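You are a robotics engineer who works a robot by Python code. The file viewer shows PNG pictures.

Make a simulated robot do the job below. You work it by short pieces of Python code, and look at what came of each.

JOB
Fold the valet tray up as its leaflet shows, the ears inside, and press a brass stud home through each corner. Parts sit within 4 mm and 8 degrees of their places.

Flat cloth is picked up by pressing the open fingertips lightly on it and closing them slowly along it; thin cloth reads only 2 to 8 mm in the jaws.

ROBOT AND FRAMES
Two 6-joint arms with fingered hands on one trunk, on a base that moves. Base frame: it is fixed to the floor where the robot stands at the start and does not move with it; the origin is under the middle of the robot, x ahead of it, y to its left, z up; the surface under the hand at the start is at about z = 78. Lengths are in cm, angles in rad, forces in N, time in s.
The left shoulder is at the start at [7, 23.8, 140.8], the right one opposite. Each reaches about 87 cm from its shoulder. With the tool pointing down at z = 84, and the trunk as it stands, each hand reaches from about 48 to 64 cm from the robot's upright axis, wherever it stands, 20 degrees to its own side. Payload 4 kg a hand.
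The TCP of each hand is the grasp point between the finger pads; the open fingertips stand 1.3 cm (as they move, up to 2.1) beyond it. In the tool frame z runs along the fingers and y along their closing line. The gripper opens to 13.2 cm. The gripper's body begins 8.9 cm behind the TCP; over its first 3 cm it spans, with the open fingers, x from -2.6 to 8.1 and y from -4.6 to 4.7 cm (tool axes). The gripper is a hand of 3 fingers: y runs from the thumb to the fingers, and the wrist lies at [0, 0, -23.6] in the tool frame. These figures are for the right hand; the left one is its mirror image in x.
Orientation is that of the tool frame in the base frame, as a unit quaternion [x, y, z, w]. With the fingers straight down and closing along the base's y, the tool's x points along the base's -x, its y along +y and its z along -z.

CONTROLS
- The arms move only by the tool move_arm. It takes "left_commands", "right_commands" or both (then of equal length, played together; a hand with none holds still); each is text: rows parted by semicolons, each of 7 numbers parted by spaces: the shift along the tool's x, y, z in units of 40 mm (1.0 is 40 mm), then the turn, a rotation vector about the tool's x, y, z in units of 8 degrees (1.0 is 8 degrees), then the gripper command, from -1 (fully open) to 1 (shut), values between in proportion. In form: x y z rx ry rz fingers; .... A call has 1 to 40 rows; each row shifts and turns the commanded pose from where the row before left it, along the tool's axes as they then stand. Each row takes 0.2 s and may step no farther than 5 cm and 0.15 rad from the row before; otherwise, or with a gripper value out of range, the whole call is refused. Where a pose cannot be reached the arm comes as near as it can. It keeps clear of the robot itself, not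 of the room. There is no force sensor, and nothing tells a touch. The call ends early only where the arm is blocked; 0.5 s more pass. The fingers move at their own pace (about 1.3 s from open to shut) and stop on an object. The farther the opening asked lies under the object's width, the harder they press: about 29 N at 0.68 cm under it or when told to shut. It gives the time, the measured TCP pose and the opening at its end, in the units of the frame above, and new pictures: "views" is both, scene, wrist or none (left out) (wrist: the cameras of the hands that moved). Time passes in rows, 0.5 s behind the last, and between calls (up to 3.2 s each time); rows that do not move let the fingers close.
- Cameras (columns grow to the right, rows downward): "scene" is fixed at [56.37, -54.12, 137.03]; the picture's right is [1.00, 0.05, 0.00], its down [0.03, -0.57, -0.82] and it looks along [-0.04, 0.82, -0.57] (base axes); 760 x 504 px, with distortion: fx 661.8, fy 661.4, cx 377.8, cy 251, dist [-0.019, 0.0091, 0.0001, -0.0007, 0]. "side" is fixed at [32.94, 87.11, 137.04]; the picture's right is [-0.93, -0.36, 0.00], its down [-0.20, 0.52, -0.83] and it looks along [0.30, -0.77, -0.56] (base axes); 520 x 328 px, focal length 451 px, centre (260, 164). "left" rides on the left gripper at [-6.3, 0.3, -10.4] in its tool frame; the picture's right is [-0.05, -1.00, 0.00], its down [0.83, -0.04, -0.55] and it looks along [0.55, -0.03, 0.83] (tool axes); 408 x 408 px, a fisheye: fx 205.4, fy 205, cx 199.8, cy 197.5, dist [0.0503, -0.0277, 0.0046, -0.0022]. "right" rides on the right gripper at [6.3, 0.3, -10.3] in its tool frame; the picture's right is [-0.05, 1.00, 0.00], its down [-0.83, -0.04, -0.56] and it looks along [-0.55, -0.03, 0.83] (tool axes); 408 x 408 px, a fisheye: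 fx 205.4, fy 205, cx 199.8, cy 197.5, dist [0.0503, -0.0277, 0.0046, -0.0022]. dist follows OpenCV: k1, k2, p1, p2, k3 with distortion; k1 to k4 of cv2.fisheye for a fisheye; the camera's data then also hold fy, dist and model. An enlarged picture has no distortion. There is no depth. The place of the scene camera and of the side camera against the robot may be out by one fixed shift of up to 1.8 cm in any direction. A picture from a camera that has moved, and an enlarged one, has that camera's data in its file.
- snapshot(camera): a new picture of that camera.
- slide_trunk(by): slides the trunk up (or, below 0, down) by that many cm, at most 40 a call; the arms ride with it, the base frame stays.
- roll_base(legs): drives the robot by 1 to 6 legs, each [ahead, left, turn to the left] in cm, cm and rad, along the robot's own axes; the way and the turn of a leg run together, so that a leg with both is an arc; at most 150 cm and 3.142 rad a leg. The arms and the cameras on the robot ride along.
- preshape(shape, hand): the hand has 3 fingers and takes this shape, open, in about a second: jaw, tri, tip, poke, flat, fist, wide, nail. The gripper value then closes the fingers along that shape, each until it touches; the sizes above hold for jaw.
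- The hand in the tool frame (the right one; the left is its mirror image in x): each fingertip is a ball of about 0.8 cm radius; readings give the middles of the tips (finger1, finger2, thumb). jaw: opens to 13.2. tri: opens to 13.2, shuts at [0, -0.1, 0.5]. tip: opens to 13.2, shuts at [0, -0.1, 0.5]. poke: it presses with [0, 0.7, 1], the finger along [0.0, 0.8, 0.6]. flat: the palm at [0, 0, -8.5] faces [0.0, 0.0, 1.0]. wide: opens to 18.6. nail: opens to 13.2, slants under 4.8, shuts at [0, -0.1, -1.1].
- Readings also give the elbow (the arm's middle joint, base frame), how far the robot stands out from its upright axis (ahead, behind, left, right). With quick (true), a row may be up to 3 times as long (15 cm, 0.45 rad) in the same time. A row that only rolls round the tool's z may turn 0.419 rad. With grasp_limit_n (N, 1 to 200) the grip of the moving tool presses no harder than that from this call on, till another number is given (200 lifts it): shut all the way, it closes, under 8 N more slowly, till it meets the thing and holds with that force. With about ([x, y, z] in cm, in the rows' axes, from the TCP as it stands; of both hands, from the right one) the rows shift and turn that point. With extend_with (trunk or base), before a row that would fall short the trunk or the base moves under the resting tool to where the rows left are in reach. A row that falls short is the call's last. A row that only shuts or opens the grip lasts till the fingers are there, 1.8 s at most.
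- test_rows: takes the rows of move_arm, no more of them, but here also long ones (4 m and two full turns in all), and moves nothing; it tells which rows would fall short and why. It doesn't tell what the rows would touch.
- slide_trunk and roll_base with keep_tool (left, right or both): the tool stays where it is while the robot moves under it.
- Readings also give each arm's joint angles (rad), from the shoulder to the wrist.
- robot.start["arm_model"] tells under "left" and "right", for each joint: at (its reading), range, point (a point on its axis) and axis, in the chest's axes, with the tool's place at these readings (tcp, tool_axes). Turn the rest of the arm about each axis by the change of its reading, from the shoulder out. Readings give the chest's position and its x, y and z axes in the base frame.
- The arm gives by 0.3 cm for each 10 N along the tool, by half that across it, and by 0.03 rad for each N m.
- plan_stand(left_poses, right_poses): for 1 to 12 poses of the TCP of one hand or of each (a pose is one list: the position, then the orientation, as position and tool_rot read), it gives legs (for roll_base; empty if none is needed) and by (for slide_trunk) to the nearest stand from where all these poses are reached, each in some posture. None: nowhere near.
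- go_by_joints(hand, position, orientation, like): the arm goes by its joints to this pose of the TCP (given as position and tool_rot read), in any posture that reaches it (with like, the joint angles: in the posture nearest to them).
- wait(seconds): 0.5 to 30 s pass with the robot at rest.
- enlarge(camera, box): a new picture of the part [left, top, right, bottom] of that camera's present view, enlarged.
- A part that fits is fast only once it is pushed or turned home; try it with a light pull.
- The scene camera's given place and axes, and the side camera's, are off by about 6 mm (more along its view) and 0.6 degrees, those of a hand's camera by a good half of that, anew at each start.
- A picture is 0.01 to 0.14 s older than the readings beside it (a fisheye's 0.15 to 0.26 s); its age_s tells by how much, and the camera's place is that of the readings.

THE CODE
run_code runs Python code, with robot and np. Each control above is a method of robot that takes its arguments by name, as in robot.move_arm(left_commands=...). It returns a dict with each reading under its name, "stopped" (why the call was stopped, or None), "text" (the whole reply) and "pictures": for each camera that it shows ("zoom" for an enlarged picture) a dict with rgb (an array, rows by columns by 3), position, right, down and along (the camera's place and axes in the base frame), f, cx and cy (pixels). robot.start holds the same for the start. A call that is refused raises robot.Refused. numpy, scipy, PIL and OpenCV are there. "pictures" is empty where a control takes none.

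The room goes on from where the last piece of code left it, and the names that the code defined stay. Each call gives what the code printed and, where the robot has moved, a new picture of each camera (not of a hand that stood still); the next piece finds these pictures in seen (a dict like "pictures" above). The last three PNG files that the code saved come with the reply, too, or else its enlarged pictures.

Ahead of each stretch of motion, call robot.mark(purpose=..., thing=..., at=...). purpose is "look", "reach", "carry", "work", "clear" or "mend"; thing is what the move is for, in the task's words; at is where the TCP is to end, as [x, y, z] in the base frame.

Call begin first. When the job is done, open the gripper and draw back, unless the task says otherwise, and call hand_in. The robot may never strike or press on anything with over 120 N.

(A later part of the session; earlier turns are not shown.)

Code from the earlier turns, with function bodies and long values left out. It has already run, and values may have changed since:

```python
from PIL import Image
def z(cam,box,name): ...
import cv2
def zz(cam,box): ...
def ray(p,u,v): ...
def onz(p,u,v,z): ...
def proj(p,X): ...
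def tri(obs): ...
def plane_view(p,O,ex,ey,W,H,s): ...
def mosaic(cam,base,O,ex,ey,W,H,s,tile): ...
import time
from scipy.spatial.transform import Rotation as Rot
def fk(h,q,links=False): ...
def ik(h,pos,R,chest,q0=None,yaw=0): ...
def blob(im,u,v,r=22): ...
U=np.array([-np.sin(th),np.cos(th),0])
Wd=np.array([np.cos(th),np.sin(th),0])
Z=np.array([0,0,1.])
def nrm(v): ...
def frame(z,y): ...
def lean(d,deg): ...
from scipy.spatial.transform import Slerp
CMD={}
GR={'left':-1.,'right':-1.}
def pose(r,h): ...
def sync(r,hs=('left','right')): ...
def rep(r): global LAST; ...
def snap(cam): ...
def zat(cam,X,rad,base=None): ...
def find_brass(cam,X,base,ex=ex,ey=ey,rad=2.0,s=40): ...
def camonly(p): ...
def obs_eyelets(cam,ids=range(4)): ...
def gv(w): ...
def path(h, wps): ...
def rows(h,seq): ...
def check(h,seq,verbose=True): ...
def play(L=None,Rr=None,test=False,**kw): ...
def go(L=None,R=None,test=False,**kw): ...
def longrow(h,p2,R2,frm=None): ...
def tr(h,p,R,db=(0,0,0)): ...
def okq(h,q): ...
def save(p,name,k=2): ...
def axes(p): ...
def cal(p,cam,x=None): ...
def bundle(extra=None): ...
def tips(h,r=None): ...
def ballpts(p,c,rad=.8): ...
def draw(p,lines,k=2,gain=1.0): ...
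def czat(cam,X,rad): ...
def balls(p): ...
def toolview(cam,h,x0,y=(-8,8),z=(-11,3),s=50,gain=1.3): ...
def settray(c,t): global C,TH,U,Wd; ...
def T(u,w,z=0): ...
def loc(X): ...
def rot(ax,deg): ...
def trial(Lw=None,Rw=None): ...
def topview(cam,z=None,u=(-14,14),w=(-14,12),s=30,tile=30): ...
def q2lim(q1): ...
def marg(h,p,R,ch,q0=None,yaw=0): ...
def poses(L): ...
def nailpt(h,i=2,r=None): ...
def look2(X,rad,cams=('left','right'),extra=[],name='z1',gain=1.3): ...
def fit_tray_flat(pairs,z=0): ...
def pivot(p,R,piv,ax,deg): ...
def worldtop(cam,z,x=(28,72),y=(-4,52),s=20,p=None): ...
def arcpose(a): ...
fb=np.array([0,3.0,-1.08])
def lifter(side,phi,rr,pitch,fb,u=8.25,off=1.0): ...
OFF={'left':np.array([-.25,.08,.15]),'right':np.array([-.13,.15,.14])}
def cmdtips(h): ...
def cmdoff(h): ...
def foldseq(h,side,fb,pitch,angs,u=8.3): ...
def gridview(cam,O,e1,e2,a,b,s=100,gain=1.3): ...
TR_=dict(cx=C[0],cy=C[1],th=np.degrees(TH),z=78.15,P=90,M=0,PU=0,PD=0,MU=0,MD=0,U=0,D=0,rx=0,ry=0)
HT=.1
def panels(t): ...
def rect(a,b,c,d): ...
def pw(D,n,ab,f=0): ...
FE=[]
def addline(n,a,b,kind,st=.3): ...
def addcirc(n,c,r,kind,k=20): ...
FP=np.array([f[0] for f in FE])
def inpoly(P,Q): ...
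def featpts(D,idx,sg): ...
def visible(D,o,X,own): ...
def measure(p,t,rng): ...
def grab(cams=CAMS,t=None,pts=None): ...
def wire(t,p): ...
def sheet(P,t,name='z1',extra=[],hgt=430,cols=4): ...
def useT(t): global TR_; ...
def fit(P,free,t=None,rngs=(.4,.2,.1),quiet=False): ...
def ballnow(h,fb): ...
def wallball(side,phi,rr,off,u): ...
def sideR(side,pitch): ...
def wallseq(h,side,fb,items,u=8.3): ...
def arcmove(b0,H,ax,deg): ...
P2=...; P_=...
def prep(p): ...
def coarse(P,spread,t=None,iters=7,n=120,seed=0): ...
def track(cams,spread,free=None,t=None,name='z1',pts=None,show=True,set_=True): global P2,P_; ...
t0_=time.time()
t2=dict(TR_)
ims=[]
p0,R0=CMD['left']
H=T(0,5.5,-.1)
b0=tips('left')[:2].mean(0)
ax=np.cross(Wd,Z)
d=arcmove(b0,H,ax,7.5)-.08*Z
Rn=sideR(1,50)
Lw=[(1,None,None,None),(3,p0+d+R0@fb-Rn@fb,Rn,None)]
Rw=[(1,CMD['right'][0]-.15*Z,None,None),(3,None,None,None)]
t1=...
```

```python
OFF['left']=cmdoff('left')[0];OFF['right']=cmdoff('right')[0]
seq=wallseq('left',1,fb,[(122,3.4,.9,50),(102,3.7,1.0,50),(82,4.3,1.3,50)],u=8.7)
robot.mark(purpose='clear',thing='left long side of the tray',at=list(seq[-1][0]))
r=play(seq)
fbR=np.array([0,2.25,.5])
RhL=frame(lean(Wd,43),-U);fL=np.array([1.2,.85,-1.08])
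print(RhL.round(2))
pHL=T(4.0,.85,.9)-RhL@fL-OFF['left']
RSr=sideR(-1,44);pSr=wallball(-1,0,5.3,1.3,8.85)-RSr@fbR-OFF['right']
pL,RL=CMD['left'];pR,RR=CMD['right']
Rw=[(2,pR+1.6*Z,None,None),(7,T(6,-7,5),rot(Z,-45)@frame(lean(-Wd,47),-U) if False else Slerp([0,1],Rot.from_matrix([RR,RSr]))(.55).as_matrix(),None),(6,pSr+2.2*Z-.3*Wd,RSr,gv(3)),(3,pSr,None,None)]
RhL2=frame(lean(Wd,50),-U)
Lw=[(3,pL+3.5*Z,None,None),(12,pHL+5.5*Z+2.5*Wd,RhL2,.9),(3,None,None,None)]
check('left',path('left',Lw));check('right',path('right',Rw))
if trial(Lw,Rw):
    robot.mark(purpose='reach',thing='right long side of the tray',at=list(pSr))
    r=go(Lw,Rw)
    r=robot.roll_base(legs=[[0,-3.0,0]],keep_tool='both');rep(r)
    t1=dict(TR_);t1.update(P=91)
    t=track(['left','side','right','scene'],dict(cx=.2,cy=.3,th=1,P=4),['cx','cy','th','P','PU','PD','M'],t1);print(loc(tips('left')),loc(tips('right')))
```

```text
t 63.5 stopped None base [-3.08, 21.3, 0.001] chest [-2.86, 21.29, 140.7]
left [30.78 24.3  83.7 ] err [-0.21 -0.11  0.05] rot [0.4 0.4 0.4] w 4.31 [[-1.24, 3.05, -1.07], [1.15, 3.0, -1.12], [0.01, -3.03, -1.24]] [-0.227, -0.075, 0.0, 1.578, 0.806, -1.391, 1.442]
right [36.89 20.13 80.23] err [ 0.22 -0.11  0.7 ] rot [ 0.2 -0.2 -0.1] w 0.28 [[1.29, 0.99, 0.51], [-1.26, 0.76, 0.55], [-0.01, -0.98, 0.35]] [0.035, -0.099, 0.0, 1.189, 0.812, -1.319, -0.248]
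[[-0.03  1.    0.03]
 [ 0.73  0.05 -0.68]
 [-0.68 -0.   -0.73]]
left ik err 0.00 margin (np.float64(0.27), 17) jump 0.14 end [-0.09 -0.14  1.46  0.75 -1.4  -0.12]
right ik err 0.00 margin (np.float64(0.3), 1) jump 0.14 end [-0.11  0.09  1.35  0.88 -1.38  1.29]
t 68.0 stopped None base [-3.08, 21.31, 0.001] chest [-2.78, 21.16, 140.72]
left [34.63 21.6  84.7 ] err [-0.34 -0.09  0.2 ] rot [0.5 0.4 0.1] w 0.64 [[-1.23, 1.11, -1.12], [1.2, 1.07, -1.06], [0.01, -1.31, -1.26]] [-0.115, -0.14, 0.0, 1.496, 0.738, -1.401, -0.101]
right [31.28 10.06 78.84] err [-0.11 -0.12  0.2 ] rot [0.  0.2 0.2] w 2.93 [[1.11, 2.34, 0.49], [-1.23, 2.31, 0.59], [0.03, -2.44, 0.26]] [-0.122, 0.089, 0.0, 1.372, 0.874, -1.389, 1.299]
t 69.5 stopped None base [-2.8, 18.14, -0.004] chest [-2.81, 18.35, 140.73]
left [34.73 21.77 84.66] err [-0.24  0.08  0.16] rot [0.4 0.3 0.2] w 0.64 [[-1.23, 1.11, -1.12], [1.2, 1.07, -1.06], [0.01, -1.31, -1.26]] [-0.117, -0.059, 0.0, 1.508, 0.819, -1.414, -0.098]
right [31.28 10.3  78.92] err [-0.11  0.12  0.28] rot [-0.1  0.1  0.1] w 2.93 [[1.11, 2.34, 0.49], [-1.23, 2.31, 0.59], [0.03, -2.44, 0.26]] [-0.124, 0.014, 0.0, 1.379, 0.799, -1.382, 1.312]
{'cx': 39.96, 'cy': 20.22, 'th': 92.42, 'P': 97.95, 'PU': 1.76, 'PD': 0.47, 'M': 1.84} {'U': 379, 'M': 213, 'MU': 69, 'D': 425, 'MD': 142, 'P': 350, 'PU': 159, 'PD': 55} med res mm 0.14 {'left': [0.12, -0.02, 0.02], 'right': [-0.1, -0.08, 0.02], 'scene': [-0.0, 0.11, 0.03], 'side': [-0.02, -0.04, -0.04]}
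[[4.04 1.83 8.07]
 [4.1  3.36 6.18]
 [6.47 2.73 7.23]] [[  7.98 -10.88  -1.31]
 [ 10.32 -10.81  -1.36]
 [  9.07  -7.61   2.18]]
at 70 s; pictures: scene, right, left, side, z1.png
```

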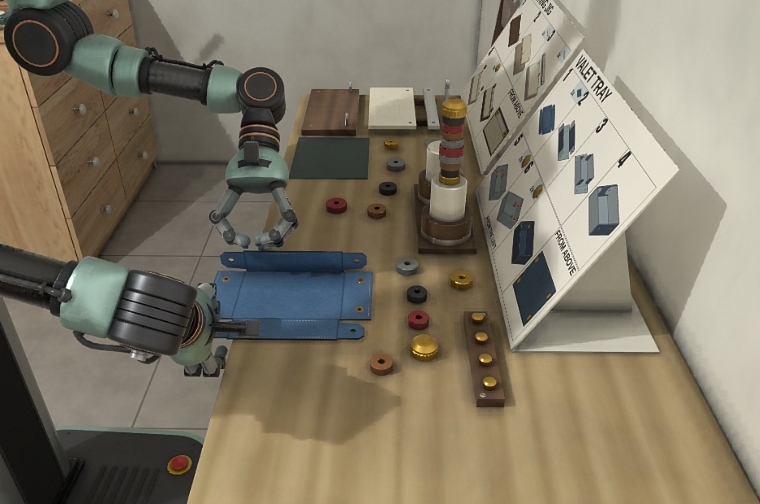

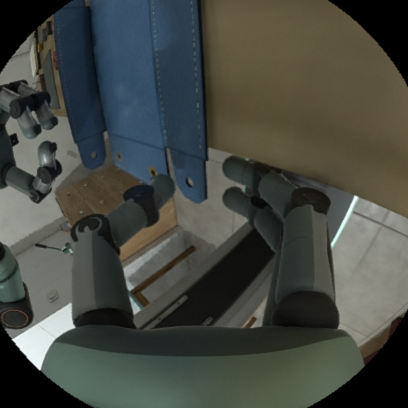

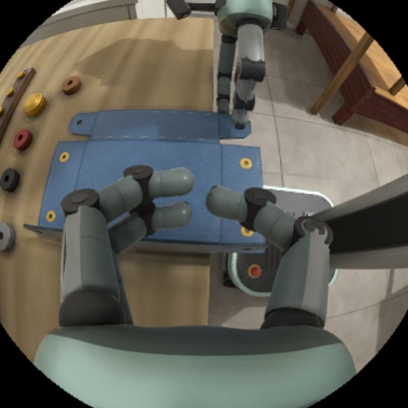

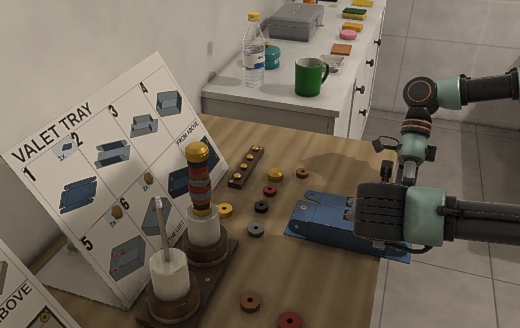

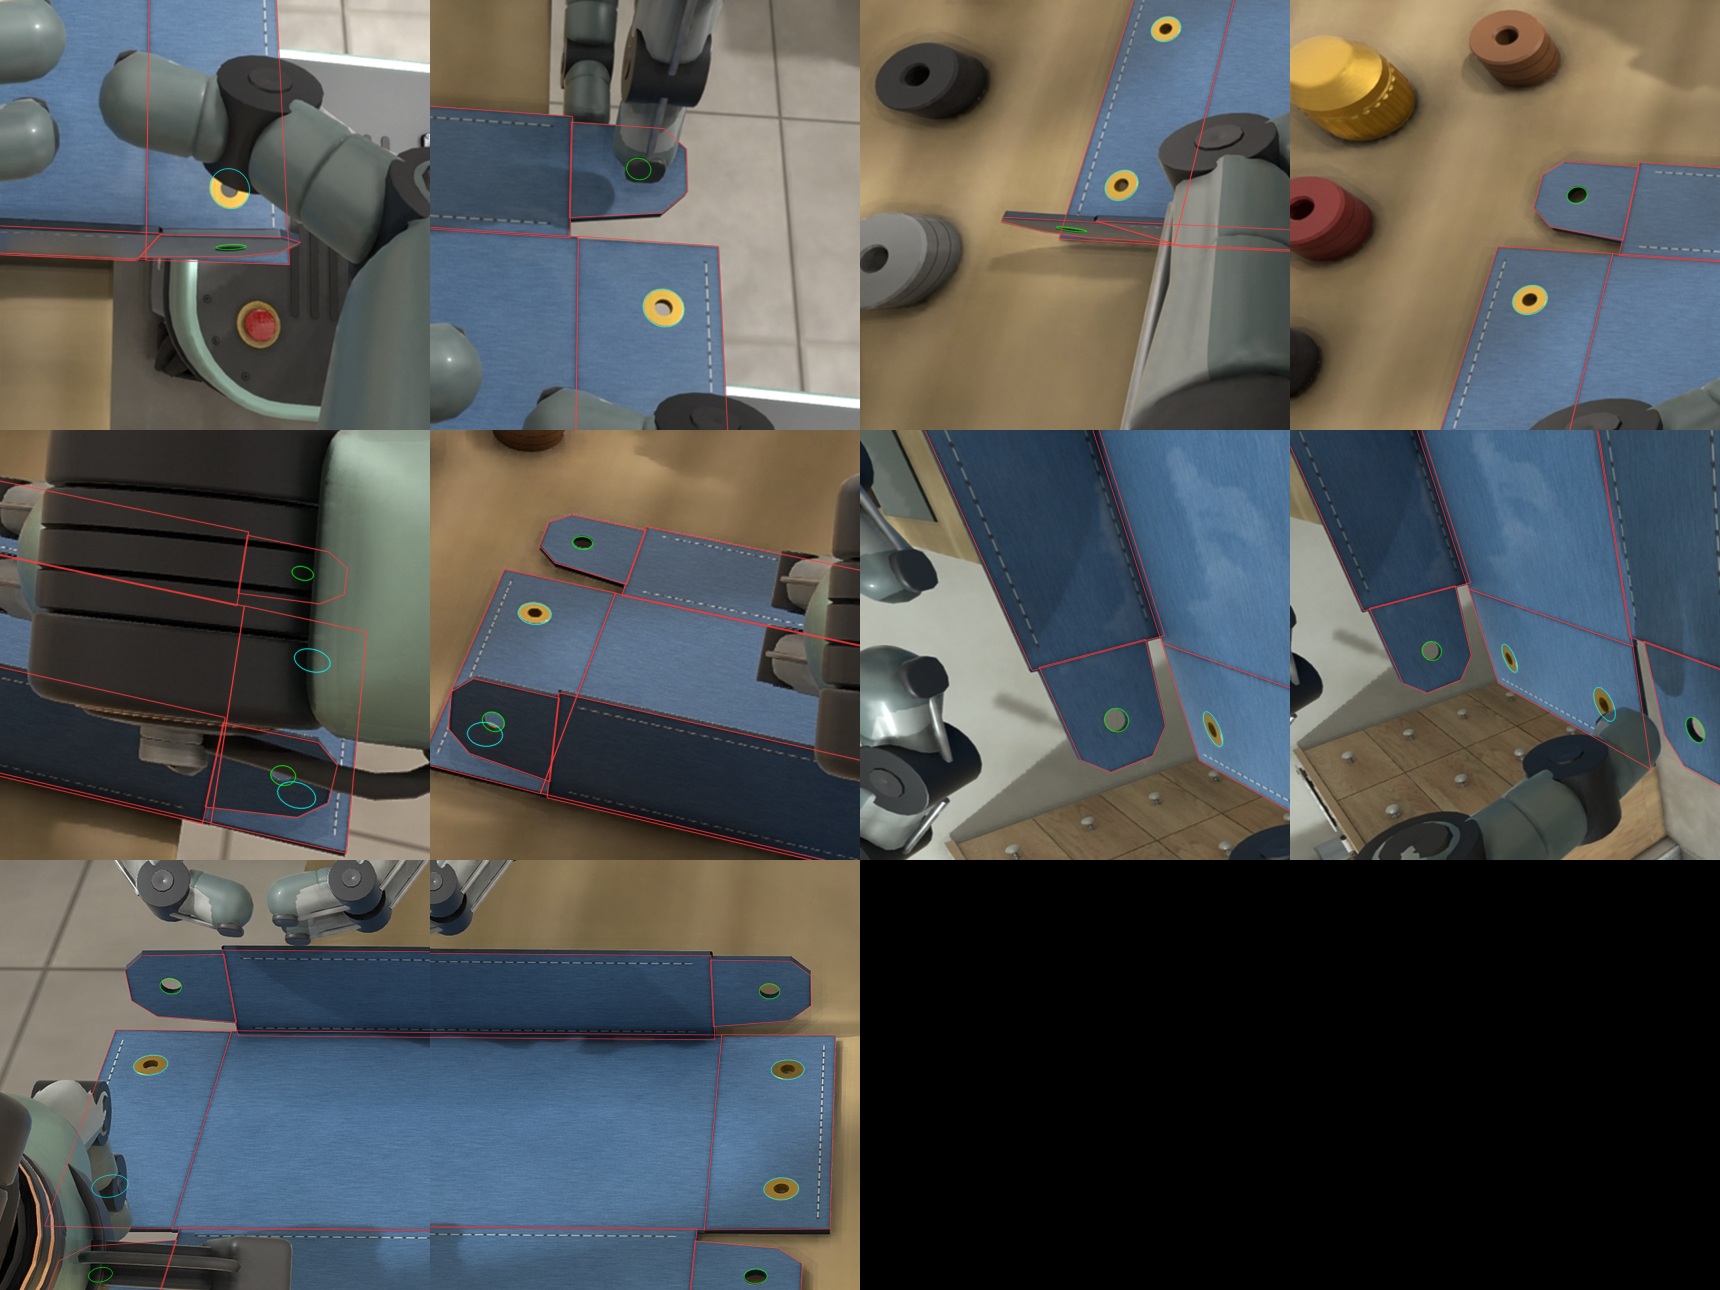

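```python
OFF['left']=cmdoff('left')[0];OFF['right']=cmdoff('right')[0];print(OFF)
RhL=frame(lean(Wd,45),-U);fL=np.array([1.2,1.07,-1.06])
pHL=T(4.0,.2,.9)-RhL@fL-OFF['left']
Lw=[(3,pHL+2.2*Z+.3*Wd,RhL,None),(2,pHL+.3*Z,None,None),(2,pHL-.55*Z,None,None)]
fbR=np.array([0,2.32,.53])
def wallseq2(h,side,fb,items):
    return [(wallball(side,a,rr,off,u)-sideR(side,pi_)@fb-OFF[h],sideR(side,pi_),GR[h]) for a,rr,off,pi_,u in items]
s0=wallseq2('right',-1,fbR,[(0,3.9,1.25,44,8.95)])
seq=wallseq2('right',-1,fbR,[(5,3.9,.85,44,8.95),(15,3.85,.85,44,8.95),(27,3.8,.85,44,8.8),(40,3.7,.85,44,8.3),(53,3.6,.85,44,7.8),(66,3.5,.85,44,7.7),(79,3.45,.85,44,7.7),(92,3.4,.85,44,7.7),(104,3.4,.85,44,7.7),(115,3.4,.85,44,7.7),(123,3.4,.85,45,7.7)])
seqR=path('right',[(4,None,None,None),(3,s0[0][0],s0[0][1],None)])+seq
seqL=path('left',Lw);seqL+= [seqL[-1]]*(len(seqR)-len(seqL))
t_=robot.test_rows(left_commands=rows('left',seqL),right_commands=rows('right',seqR))['text'];print(t_[:500])
if t_.startswith('every'):
    robot.mark(purpose='work',thing='right long side of the tray',at=list(seq[-1][0]))
    r=play(seqL,seqR)
    t1=dict(TR_);t1.update(M=118)
    t=track(['left','side','right','scene'],dict(cx=.4,cy=.4,th=1.5,M=8,P=2),['cx','cy','th','P','M','MU','MD'],t1);print(loc(tips('left')),loc(tips('right')))
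```

```text
{'left': array([-0.19,  0.05,  0.19]), 'right': array([-0.04,  0.14,  0.22])}
every row is in reach
left fingertips at the last pose, as now bent (base frame): [[36.0, 18.6, 80.3], [35.9, 20.3, 78.6], [33.6, 19.4, 79.5]]
right fingertips at the last pose, as now bent (base frame): [[33.6, 15.5, 81.5], [31.2, 15.5, 81.4], [32.3, 18.7, 84.9]]
t 73.6 stopped None base [-2.8, 18.14, -0.004] chest [-2.97, 18.25, 140.72]
left [35.28 18.77 79.22] err [0.14 0.21 0.71] rot [ 0.6 -0.3  0.2] w 0.63 [[-1.23, 1.11, -1.12], [1.2, 1.07, -1.06], [0.01, -1.31, -1.26]] [-0.049, -0.152, 0.0, 1.29, 0.656, -1.271, -0.175]
right [32.19 16.38 83.48] err [-0.25 -0.28  0.22] rot [-0.3  0.4  0.1] w 2.85 [[1.22, 2.0, 0.52], [-1.23, 2.31, 0.59], [0.03, -2.44, 0.26]] [-0.138, -0.15, 0.0, 1.524, 0.632, -1.473, 1.419]
{'cx': 40.42, 'cy': 20.77, 'th': 97.28, 'P': 96.31, 'M': 121.17, 'MU': 7.83, 'MD': 0.54} {'P': 283, 'PU': 54, 'U': 146, 'D': 301, 'M': 327, 'PD': 55, 'MD': 77, 'MU': 16} med res mm 0.14 {'left': [0.01, 0.02, -0.14], 'right': [0.03, 0.02, 0.02], 'scene': [0.01, 0.06, 0.06], 'side': [0.0, -0.06, -0.01]}
[[ 4.26 -1.52  2.64]
 [ 4.16  0.17  0.89]
 [ 6.59 -0.34  1.86]] [[ 7.61 -4.47  3.44]
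 [10.06 -4.44  3.2 ]
 [ 8.52 -1.41  6.76]]
at 74 s; pictures: scene, right, left, side, z1.png
```

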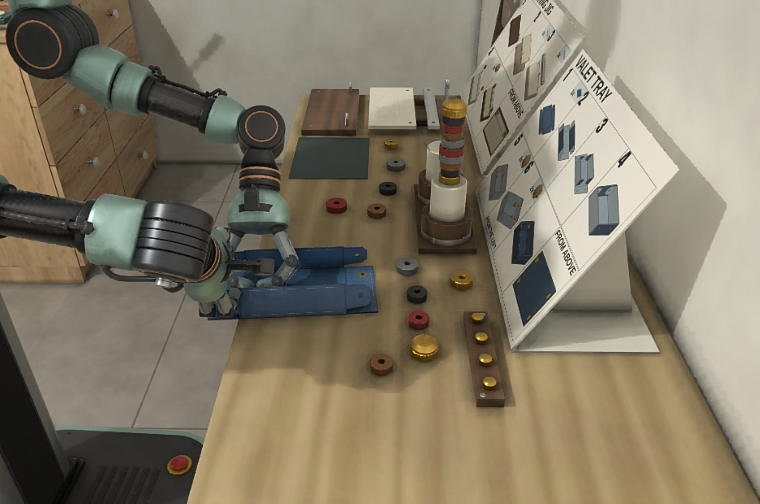

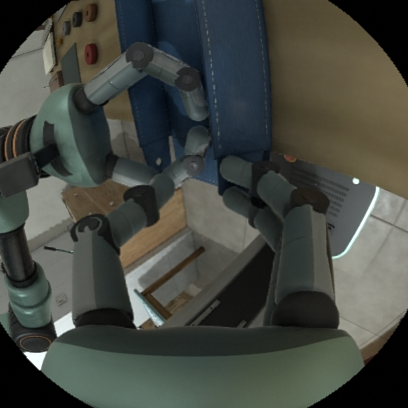

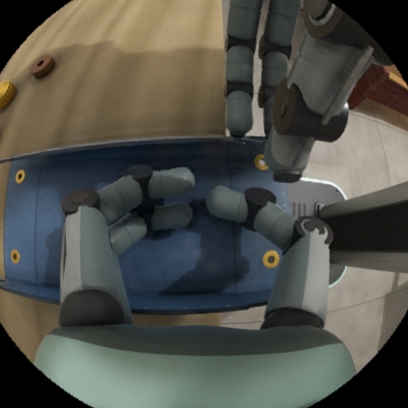

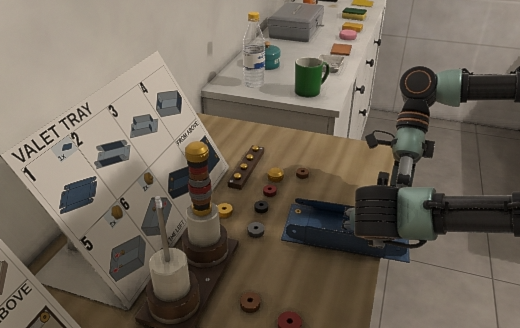

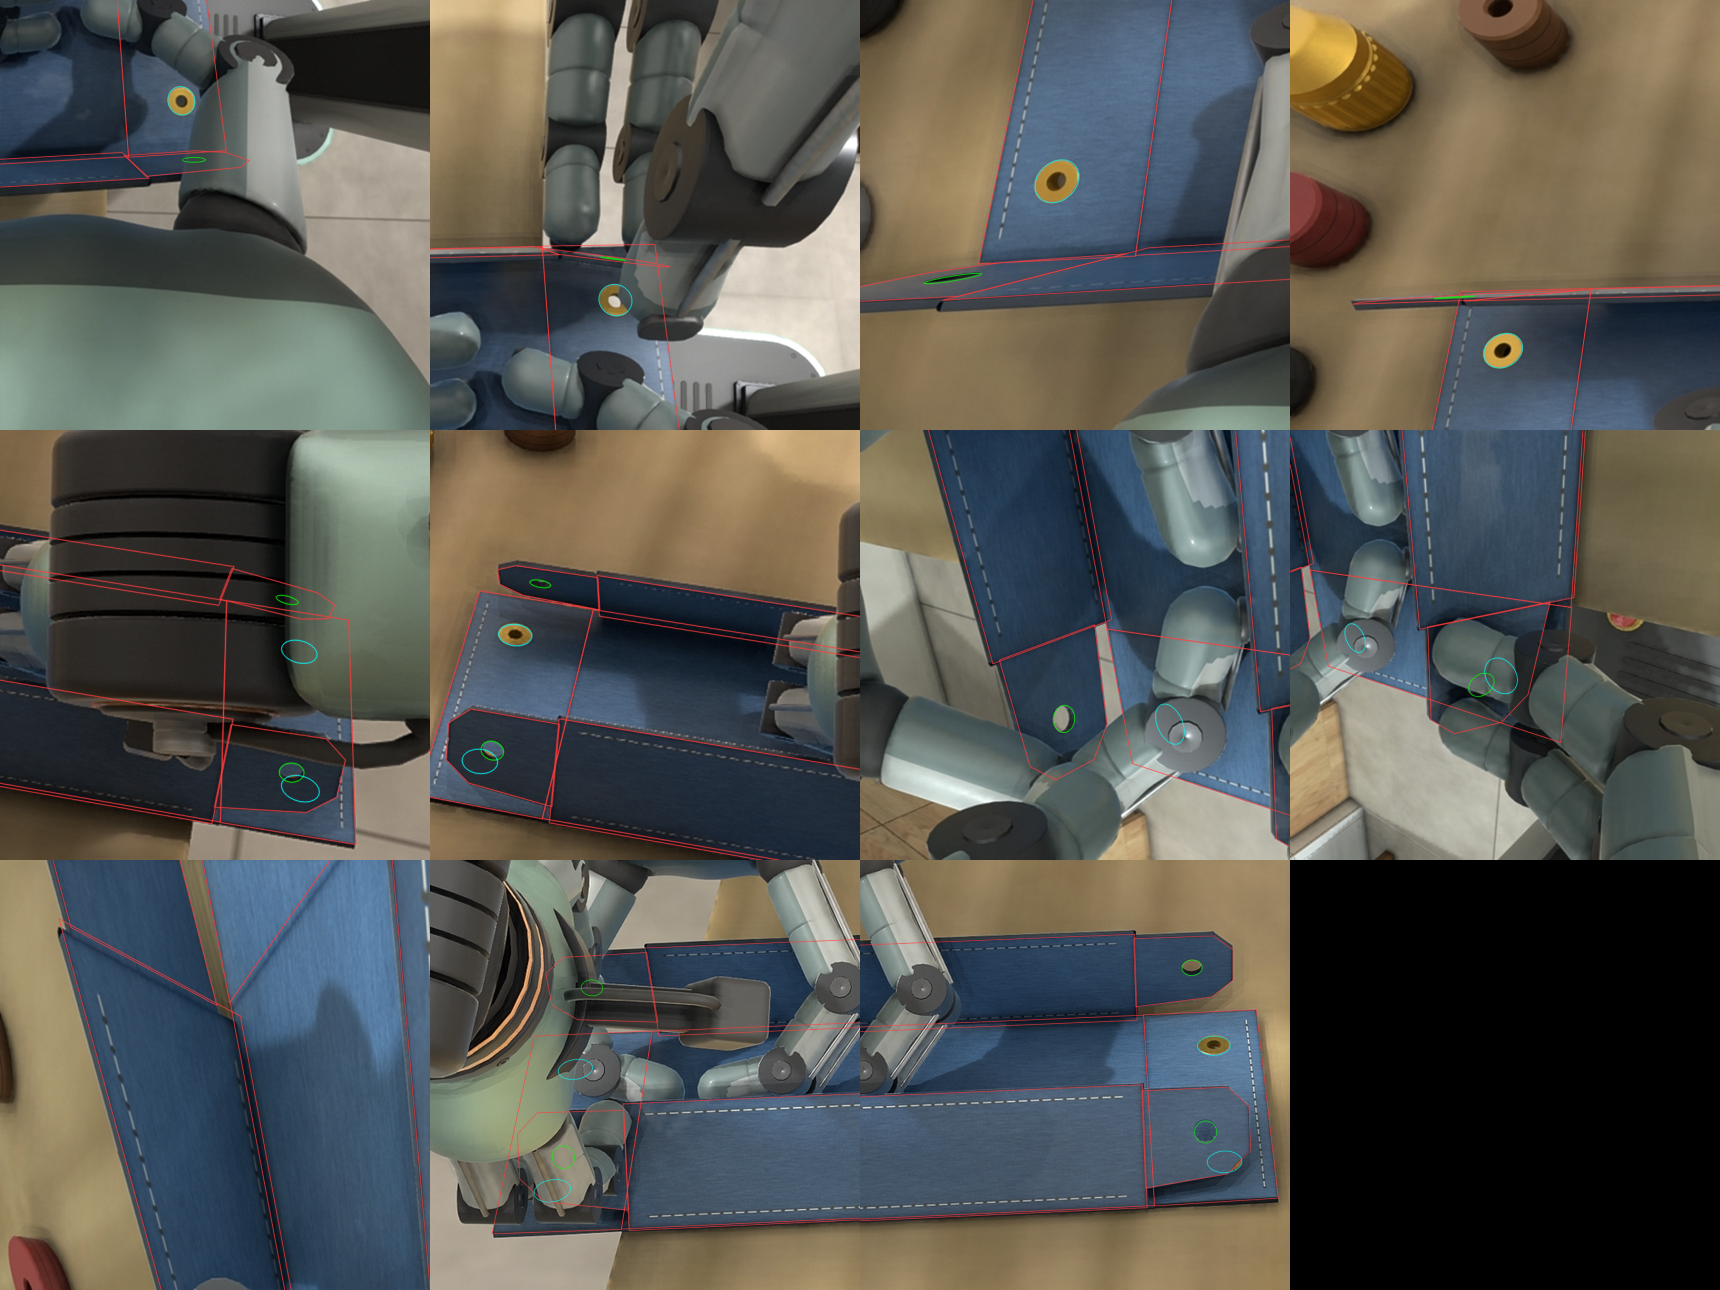

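```python
p0,R0=CMD['right'];H=T(0,-5.5,-.1);b0=tips('right')[0];ax=np.cross(-Wd,Z)
d=arcmove(b0,H,ax,8.5);print(d)
Rn=rot([1,0,0],2)@R0
Rw=[(3,p0+d+R0@fbR-Rn@fbR,Rn,None)]
if trial(None,Rw):
    robot.mark(purpose='work',thing='right long side of the tray',at=list(Rw[-1][1]))
    r=go(None,Rw)
    t1=dict(TR_);t1.update(M=129)
    t=track(['left','side','right','scene'],dict(cx=.2,cy=.2,th=1,M=4),['cx','cy','th','P','M','MU','MD'],t1);print(loc(tips('left')),loc(tips('right')))
```

```text
[-0.0649462   0.5084618  -0.19146481]
t 74.8 stopped None base [-2.79, 18.14, -0.004] chest [-2.98, 18.28, 140.72]
left [35.28 18.79 79.23] err [0.14 0.23 0.72] rot [ 0.5 -0.3  0.2] w 0.63 [[-1.23, 1.11, -1.12], [1.2, 1.07, -1.06], [0.01, -1.31, -1.26]] [-0.051, -0.152, 0.0, 1.29, 0.658, -1.271, -0.175]
right [32.08 16.99 83.45] err [-0.29 -0.11  0.34] rot [-0.3  0.2 -0.2] w 2.91 [[1.22, 2.22, 0.42], [-1.23, 2.31, 0.59], [0.03, -2.44, 0.26]] [-0.138, -0.147, 0.0, 1.503, 0.674, -1.456, 1.401]
{'cx': 40.42, 'cy': 20.82, 'th': 97.27, 'P': 96.45, 'M': 129.96, 'MU': 14.84, 'MD': 9.32} {'P': 310, 'PU': 59, 'U': 135, 'M': 299, 'MU': 20, 'D': 293, 'PD': 52, 'MD': 25} med res mm 0.14 {'left': [0.04, -0.01, -0.12], 'right': [-0.01, -0.15, 0.16], 'scene': [-0.0, 0.06, 0.03], 'side': [0.01, -0.06, -0.0]}
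[[ 4.27 -1.54  2.65]
 [ 4.16  0.14  0.9 ]
 [ 6.6  -0.37  1.86]] [[ 7.66 -4.06  3.29]
 [10.09 -3.79  3.12]
 [ 8.56 -0.89  6.8 ]]
at 75 s; pictures: scene, right, side, z1.png
```

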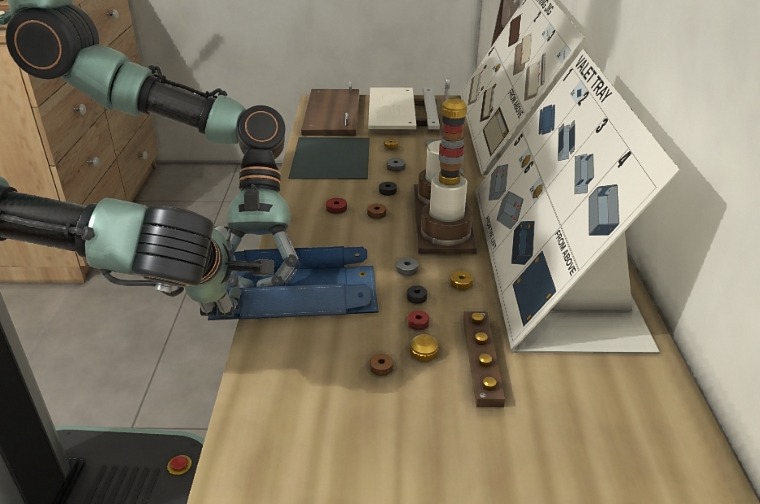

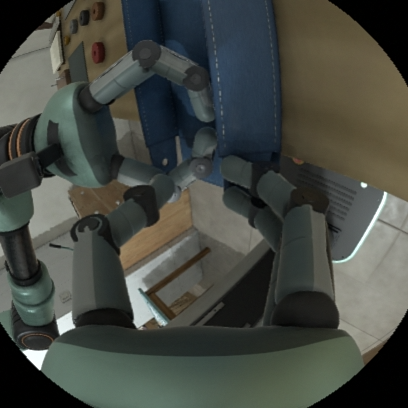

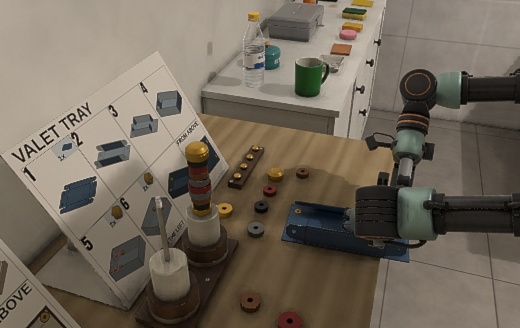

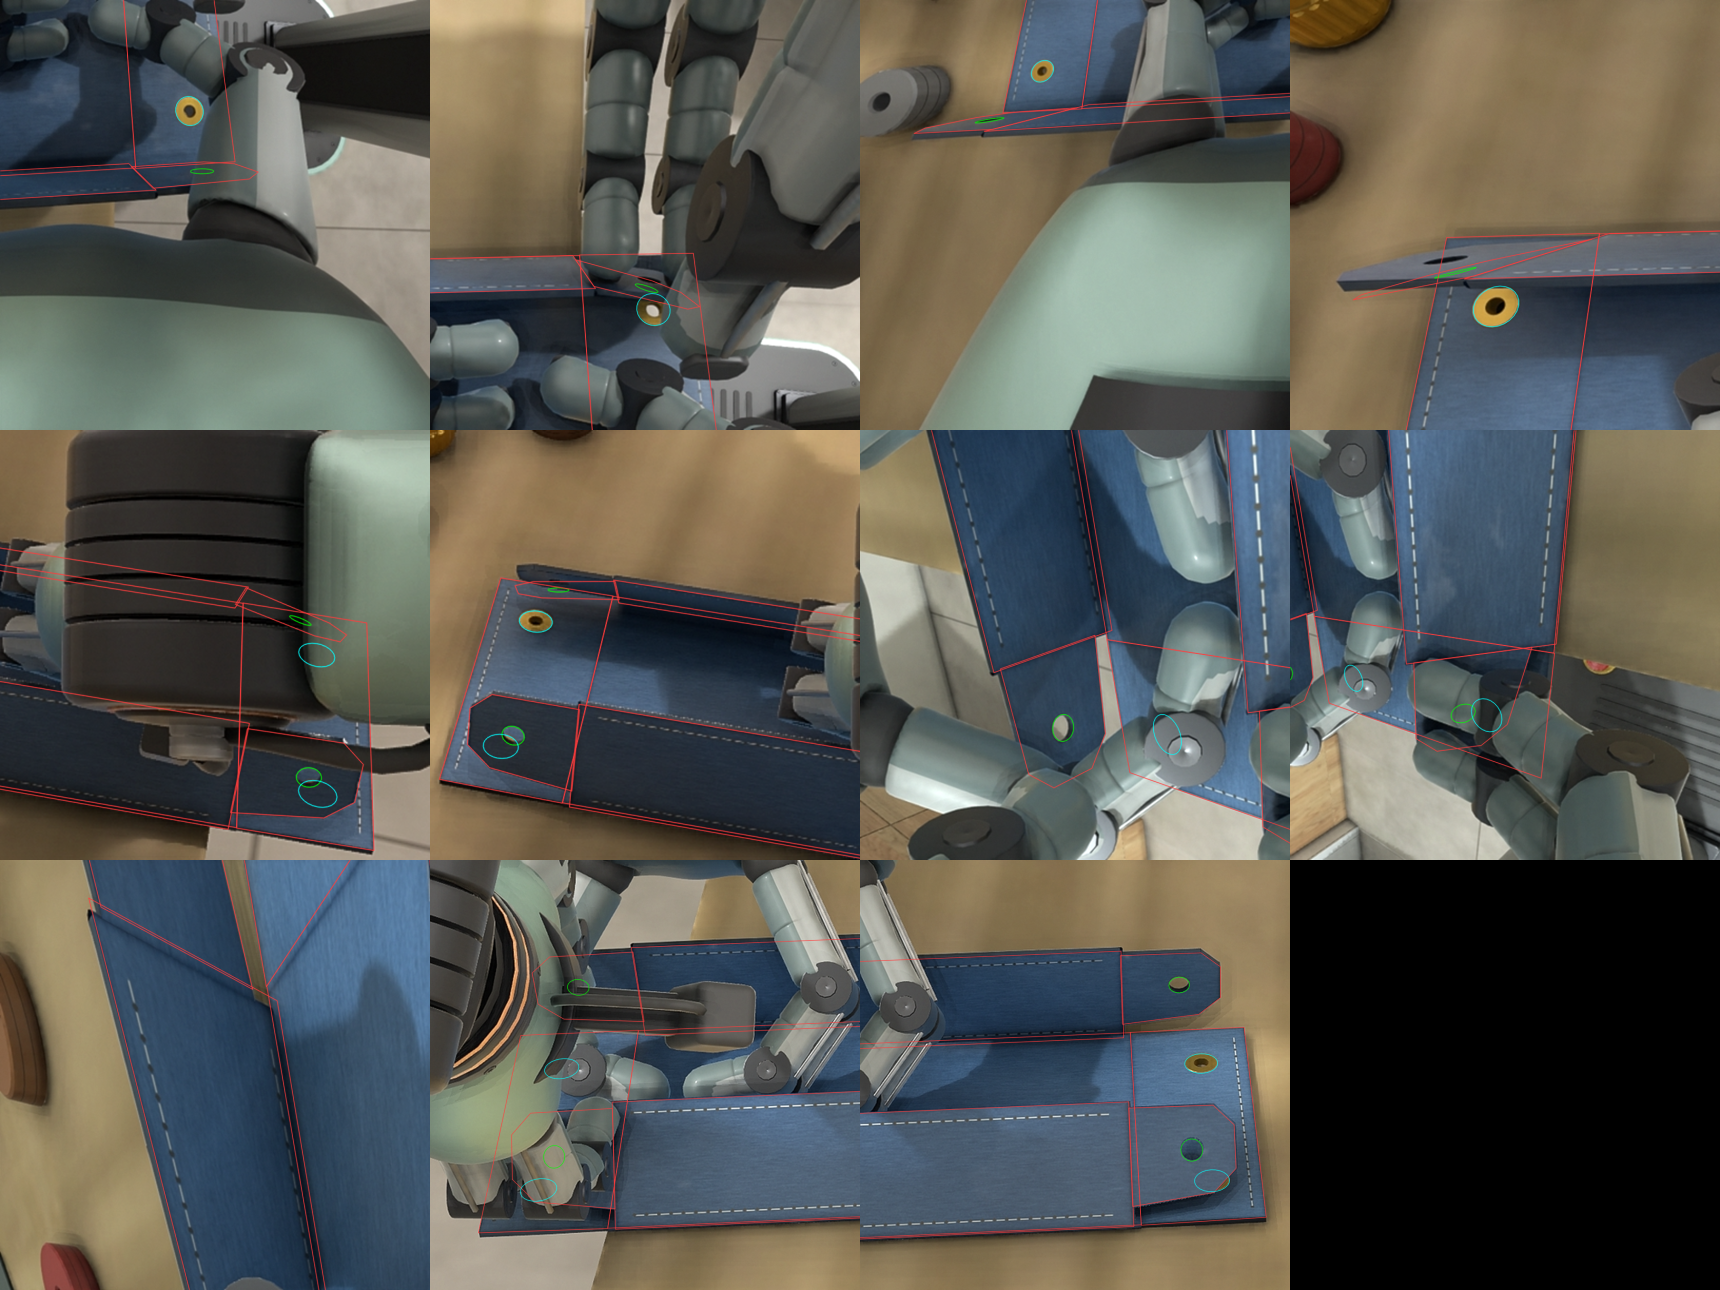

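```python
OFF['right']=cmdoff('right')[0]
seq=wallseq2('right',-1,fbR,[(112,3.5,.95,46,8.8),(94,3.6,1.1,45,8.8),(78,3.7,1.5,44,8.8)])
robot.mark(purpose='clear',thing='right long side of the tray',at=list(seq[-1][0]))
r=play(None,seq)
t1=dict(TR_);t1.update(M=90,MU=2,MD=1)
t=track(['left','side','right','scene'],dict(cx=.2,cy=.2,th=1,M=5),['cx','cy','th','P','M','MU','MD','PU','PD'],t1);print(loc(tips('left')),loc(tips('right')))
```

```text
t 75.9 stopped None base [-2.79, 18.15, -0.004] chest [-2.84, 18.28, 140.71]
left [35.28 18.75 79.2 ] err [0.14 0.19 0.69] rot [ 0.5 -0.2  0.2] w 0.66 [[-1.23, 1.11, -1.12], [1.2, 1.07, -1.06], [0.01, -1.31, -1.26]] [-0.051, -0.154, 0.0, 1.29, 0.658, -1.271, -0.175]
right [32.68 13.2  83.42] err [0.05 0.01 0.16] rot [-0.1  0.1 -0.1] w 2.84 [[1.22, 2.22, 0.42], [-1.23, 2.31, 0.59], [0.03, -2.44, 0.26]] [-0.089, -0.07, 0.0, 1.496, 0.689, -1.539, 1.37]
{'cx': 40.41, 'cy': 20.82, 'th': 97.3, 'P': 96.15, 'M': 86.33, 'MU': 3.98, 'MD': 0.91, 'PU': 0.78, 'PD': 0.27} {'P': 317, 'PU': 52, 'U': 176, 'M': 367, 'MU': 61, 'D': 350, 'MD': 128, 'PD': 55} med res mm 0.14 {'left': [0.07, 0.05, -0.08], 'right': [-0.14, 0.02, -0.07], 'scene': [0.01, 0.05, 0.05], 'side': [0.01, -0.07, 0.0]}
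[[ 4.26 -1.58  2.62]
 [ 4.15  0.1   0.87]
 [ 6.59 -0.41  1.84]] [[ 7.42 -7.89  3.33]
 [ 9.87 -7.83  3.14]
 [ 8.6  -4.64  6.67]]
at 76 s; pictures: scene, right, side, z1.png
```

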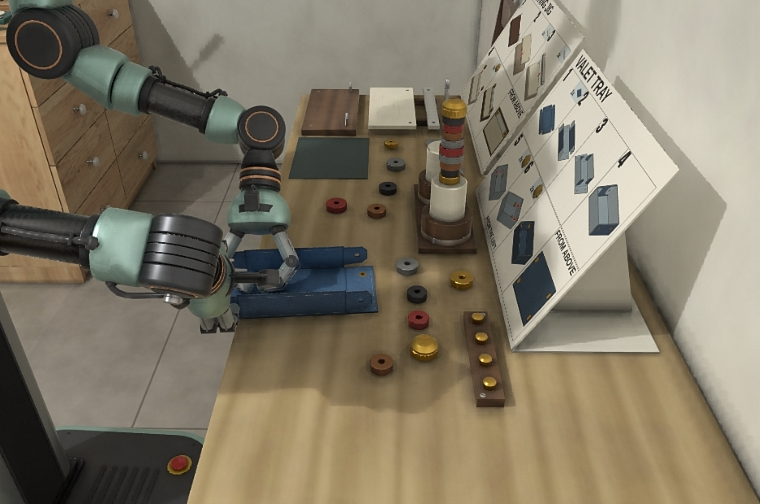

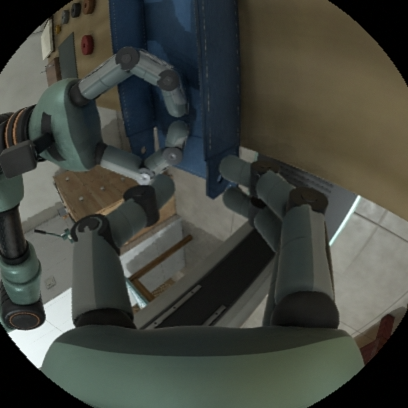

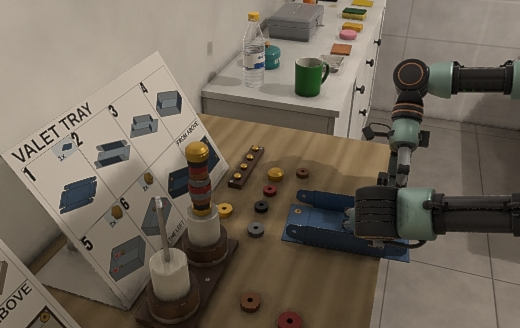

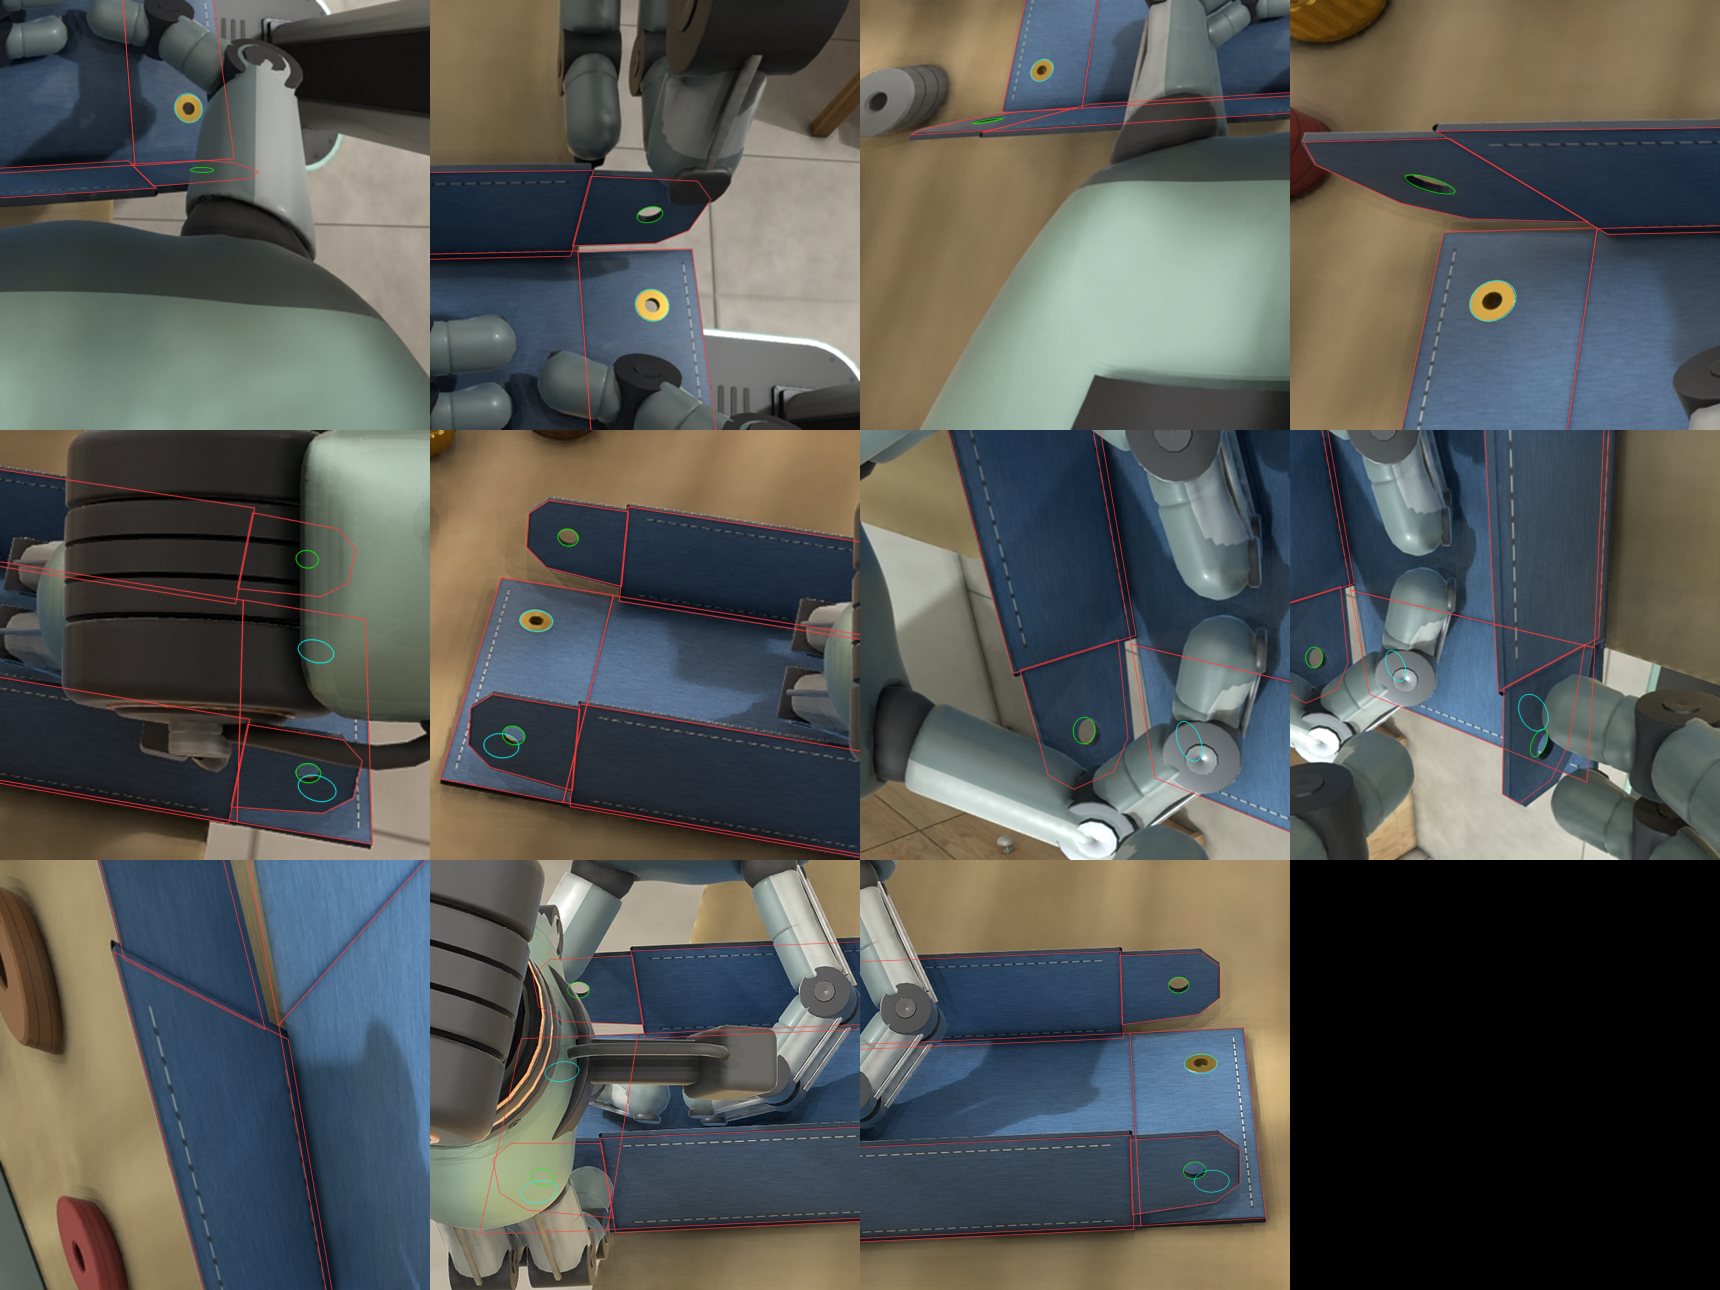

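```python
pe_,Re_=Rw[-1][1],Rw[-1][2]
H=T(0,-5.5,-.1);ax=np.cross(-Wd,Z);b0=T(7.66,-4.06,3.29)
pk=pe_+arcmove(b0,H,ax,3.3)
sq=wallseq2('right',-1,fbR,[(92,3.5,.9,45,8.8),(108,3.5,.85,46,8.8),(122,3.5,.85,46,8.8)])+[(pk,Re_,GR['right'])]
t_=robot.test_rows(right_commands=rows('right',sq))['text'];print(t_[:200])
if t_.startswith('every'):
    robot.mark(purpose='work',thing='right long side of the tray',at=list(pk))
    r=play(None,sq)
    t1=dict(TR_);t1.update(M=133,MU=10)
    t=track(['left','right','scene'],dict(cx=.2,cy=.2,th=1,M=3),['cx','cy','th','P','M','MU'],t1,show=False)
    seq=wallseq2('right',-1,fbR,[(114,3.5,.95,46,8.8),(96,3.6,1.1,45,8.8),(80,3.7,1.5,44,8.8)])
    robot.mark(purpose='clear',thing='right long side of the tray',at=list(seq[-1][0]))
    r=play(None,seq)
    t1=dict(TR_);t1.update(M=90,MU=4,MD=1)
    t=track(['left','side','right','scene'],dict(cx=.2,cy=.2,th=1,M=4),['cx','cy','th','P','M','MU','MD','PU','PD'],t1,show=False)
```

```text
every row is in reach
right fingertips at the last pose, as now bent (base frame): [[33.5, 16.3, 81.3], [31.1, 16.2, 81.2], [32.2, 19.3, 84.7]]
t 77.1 stopped None base [-2.8, 18.14, -0.004] chest [-3.02, 18.24, 140.62]
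left [35.23 18.78 79.2 ] err [0.09 0.22 0.69] rot [ 0.5 -0.2  0.2] w 0.67 [[-1.23, 1.11, -1.12], [1.2, 1.15, -1.07], [0.01, -1.31, -1.26]] [-0.051, -0.152, 0.0, 1.29, 0.658, -1.271, -0.175]
right [32.16 17.22 83.36] err [-0.19 -0.07  0.34] rot [-0.1  0.1 -0.1] w 2.95 [[1.18, 2.3, 0.55], [-1.23, 2.31, 0.59], [0.03, -2.44, 0.26]] [-0.134, -0.15, 0.0, 1.496, 0.675, -1.452, 1.395]
{'cx': 40.44, 'cy': 20.8, 'th': 97.15, 'P': 96.38, 'M': 131.7, 'MU': 11.37} {'P': 224, 'PU': 43, 'U': 63, 'M': 323, 'MU': 27, 'D': 234, 'MD': 28, 'PD': 48} med res mm 0.15 {'left': [0.03, -0.02, -0.07], 'right': [0.04, 0.05, 0.04], 'scene': [0.02, 0.05, 0.04]}
t 78.2 stopped None base [-2.79, 18.15, -0.004] chest [-2.85, 18.33, 140.74]
left [35.31 18.79 79.23] err [0.17 0.23 0.72] rot [ 0.5 -0.2  0.2] w 0.62 [[-1.23, 1.11, -1.12], [1.19, 1.04, -1.13], [0.01, -1.31, -1.26]] [-0.051, -0.152, 0.0, 1.292, 0.658, -1.271, -0.175]
right [32.53 13.28 83.6 ] err [-0.09 -0.02  0.26] rot [0.1 0.2 0.2] w 2.85 [[1.25, 2.18, 0.53], [-1.23, 2.31, 0.59], [0.03, -2.44, 0.26]] [-0.096, -0.07, 0.0, 1.504, 0.689, -1.545, 1.37]
{'cx': 40.39, 'cy': 20.81, 'th': 97.15, 'P': 96.27, 'M': 90.62, 'MU': 3.97, 'MD': 0.78, 'PU': 0.9, 'PD': 0.02} {'P': 326, 'PU': 60, 'U': 176, 'M': 380, 'MU': 67, 'D': 342, 'MD': 113, 'PD': 54} med res mm 0.14 {'left': [0.11, 0.04, -0.07], 'right': [-0.21, -0.09, 0.03], 'scene': [0.0, 0.06, 0.03], 'side': [0.01, -0.08, 0.01]}
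at 78 s; pictures: scene, side, 742_zoom.png, 744_zoom.png, 745_zoom.png
```

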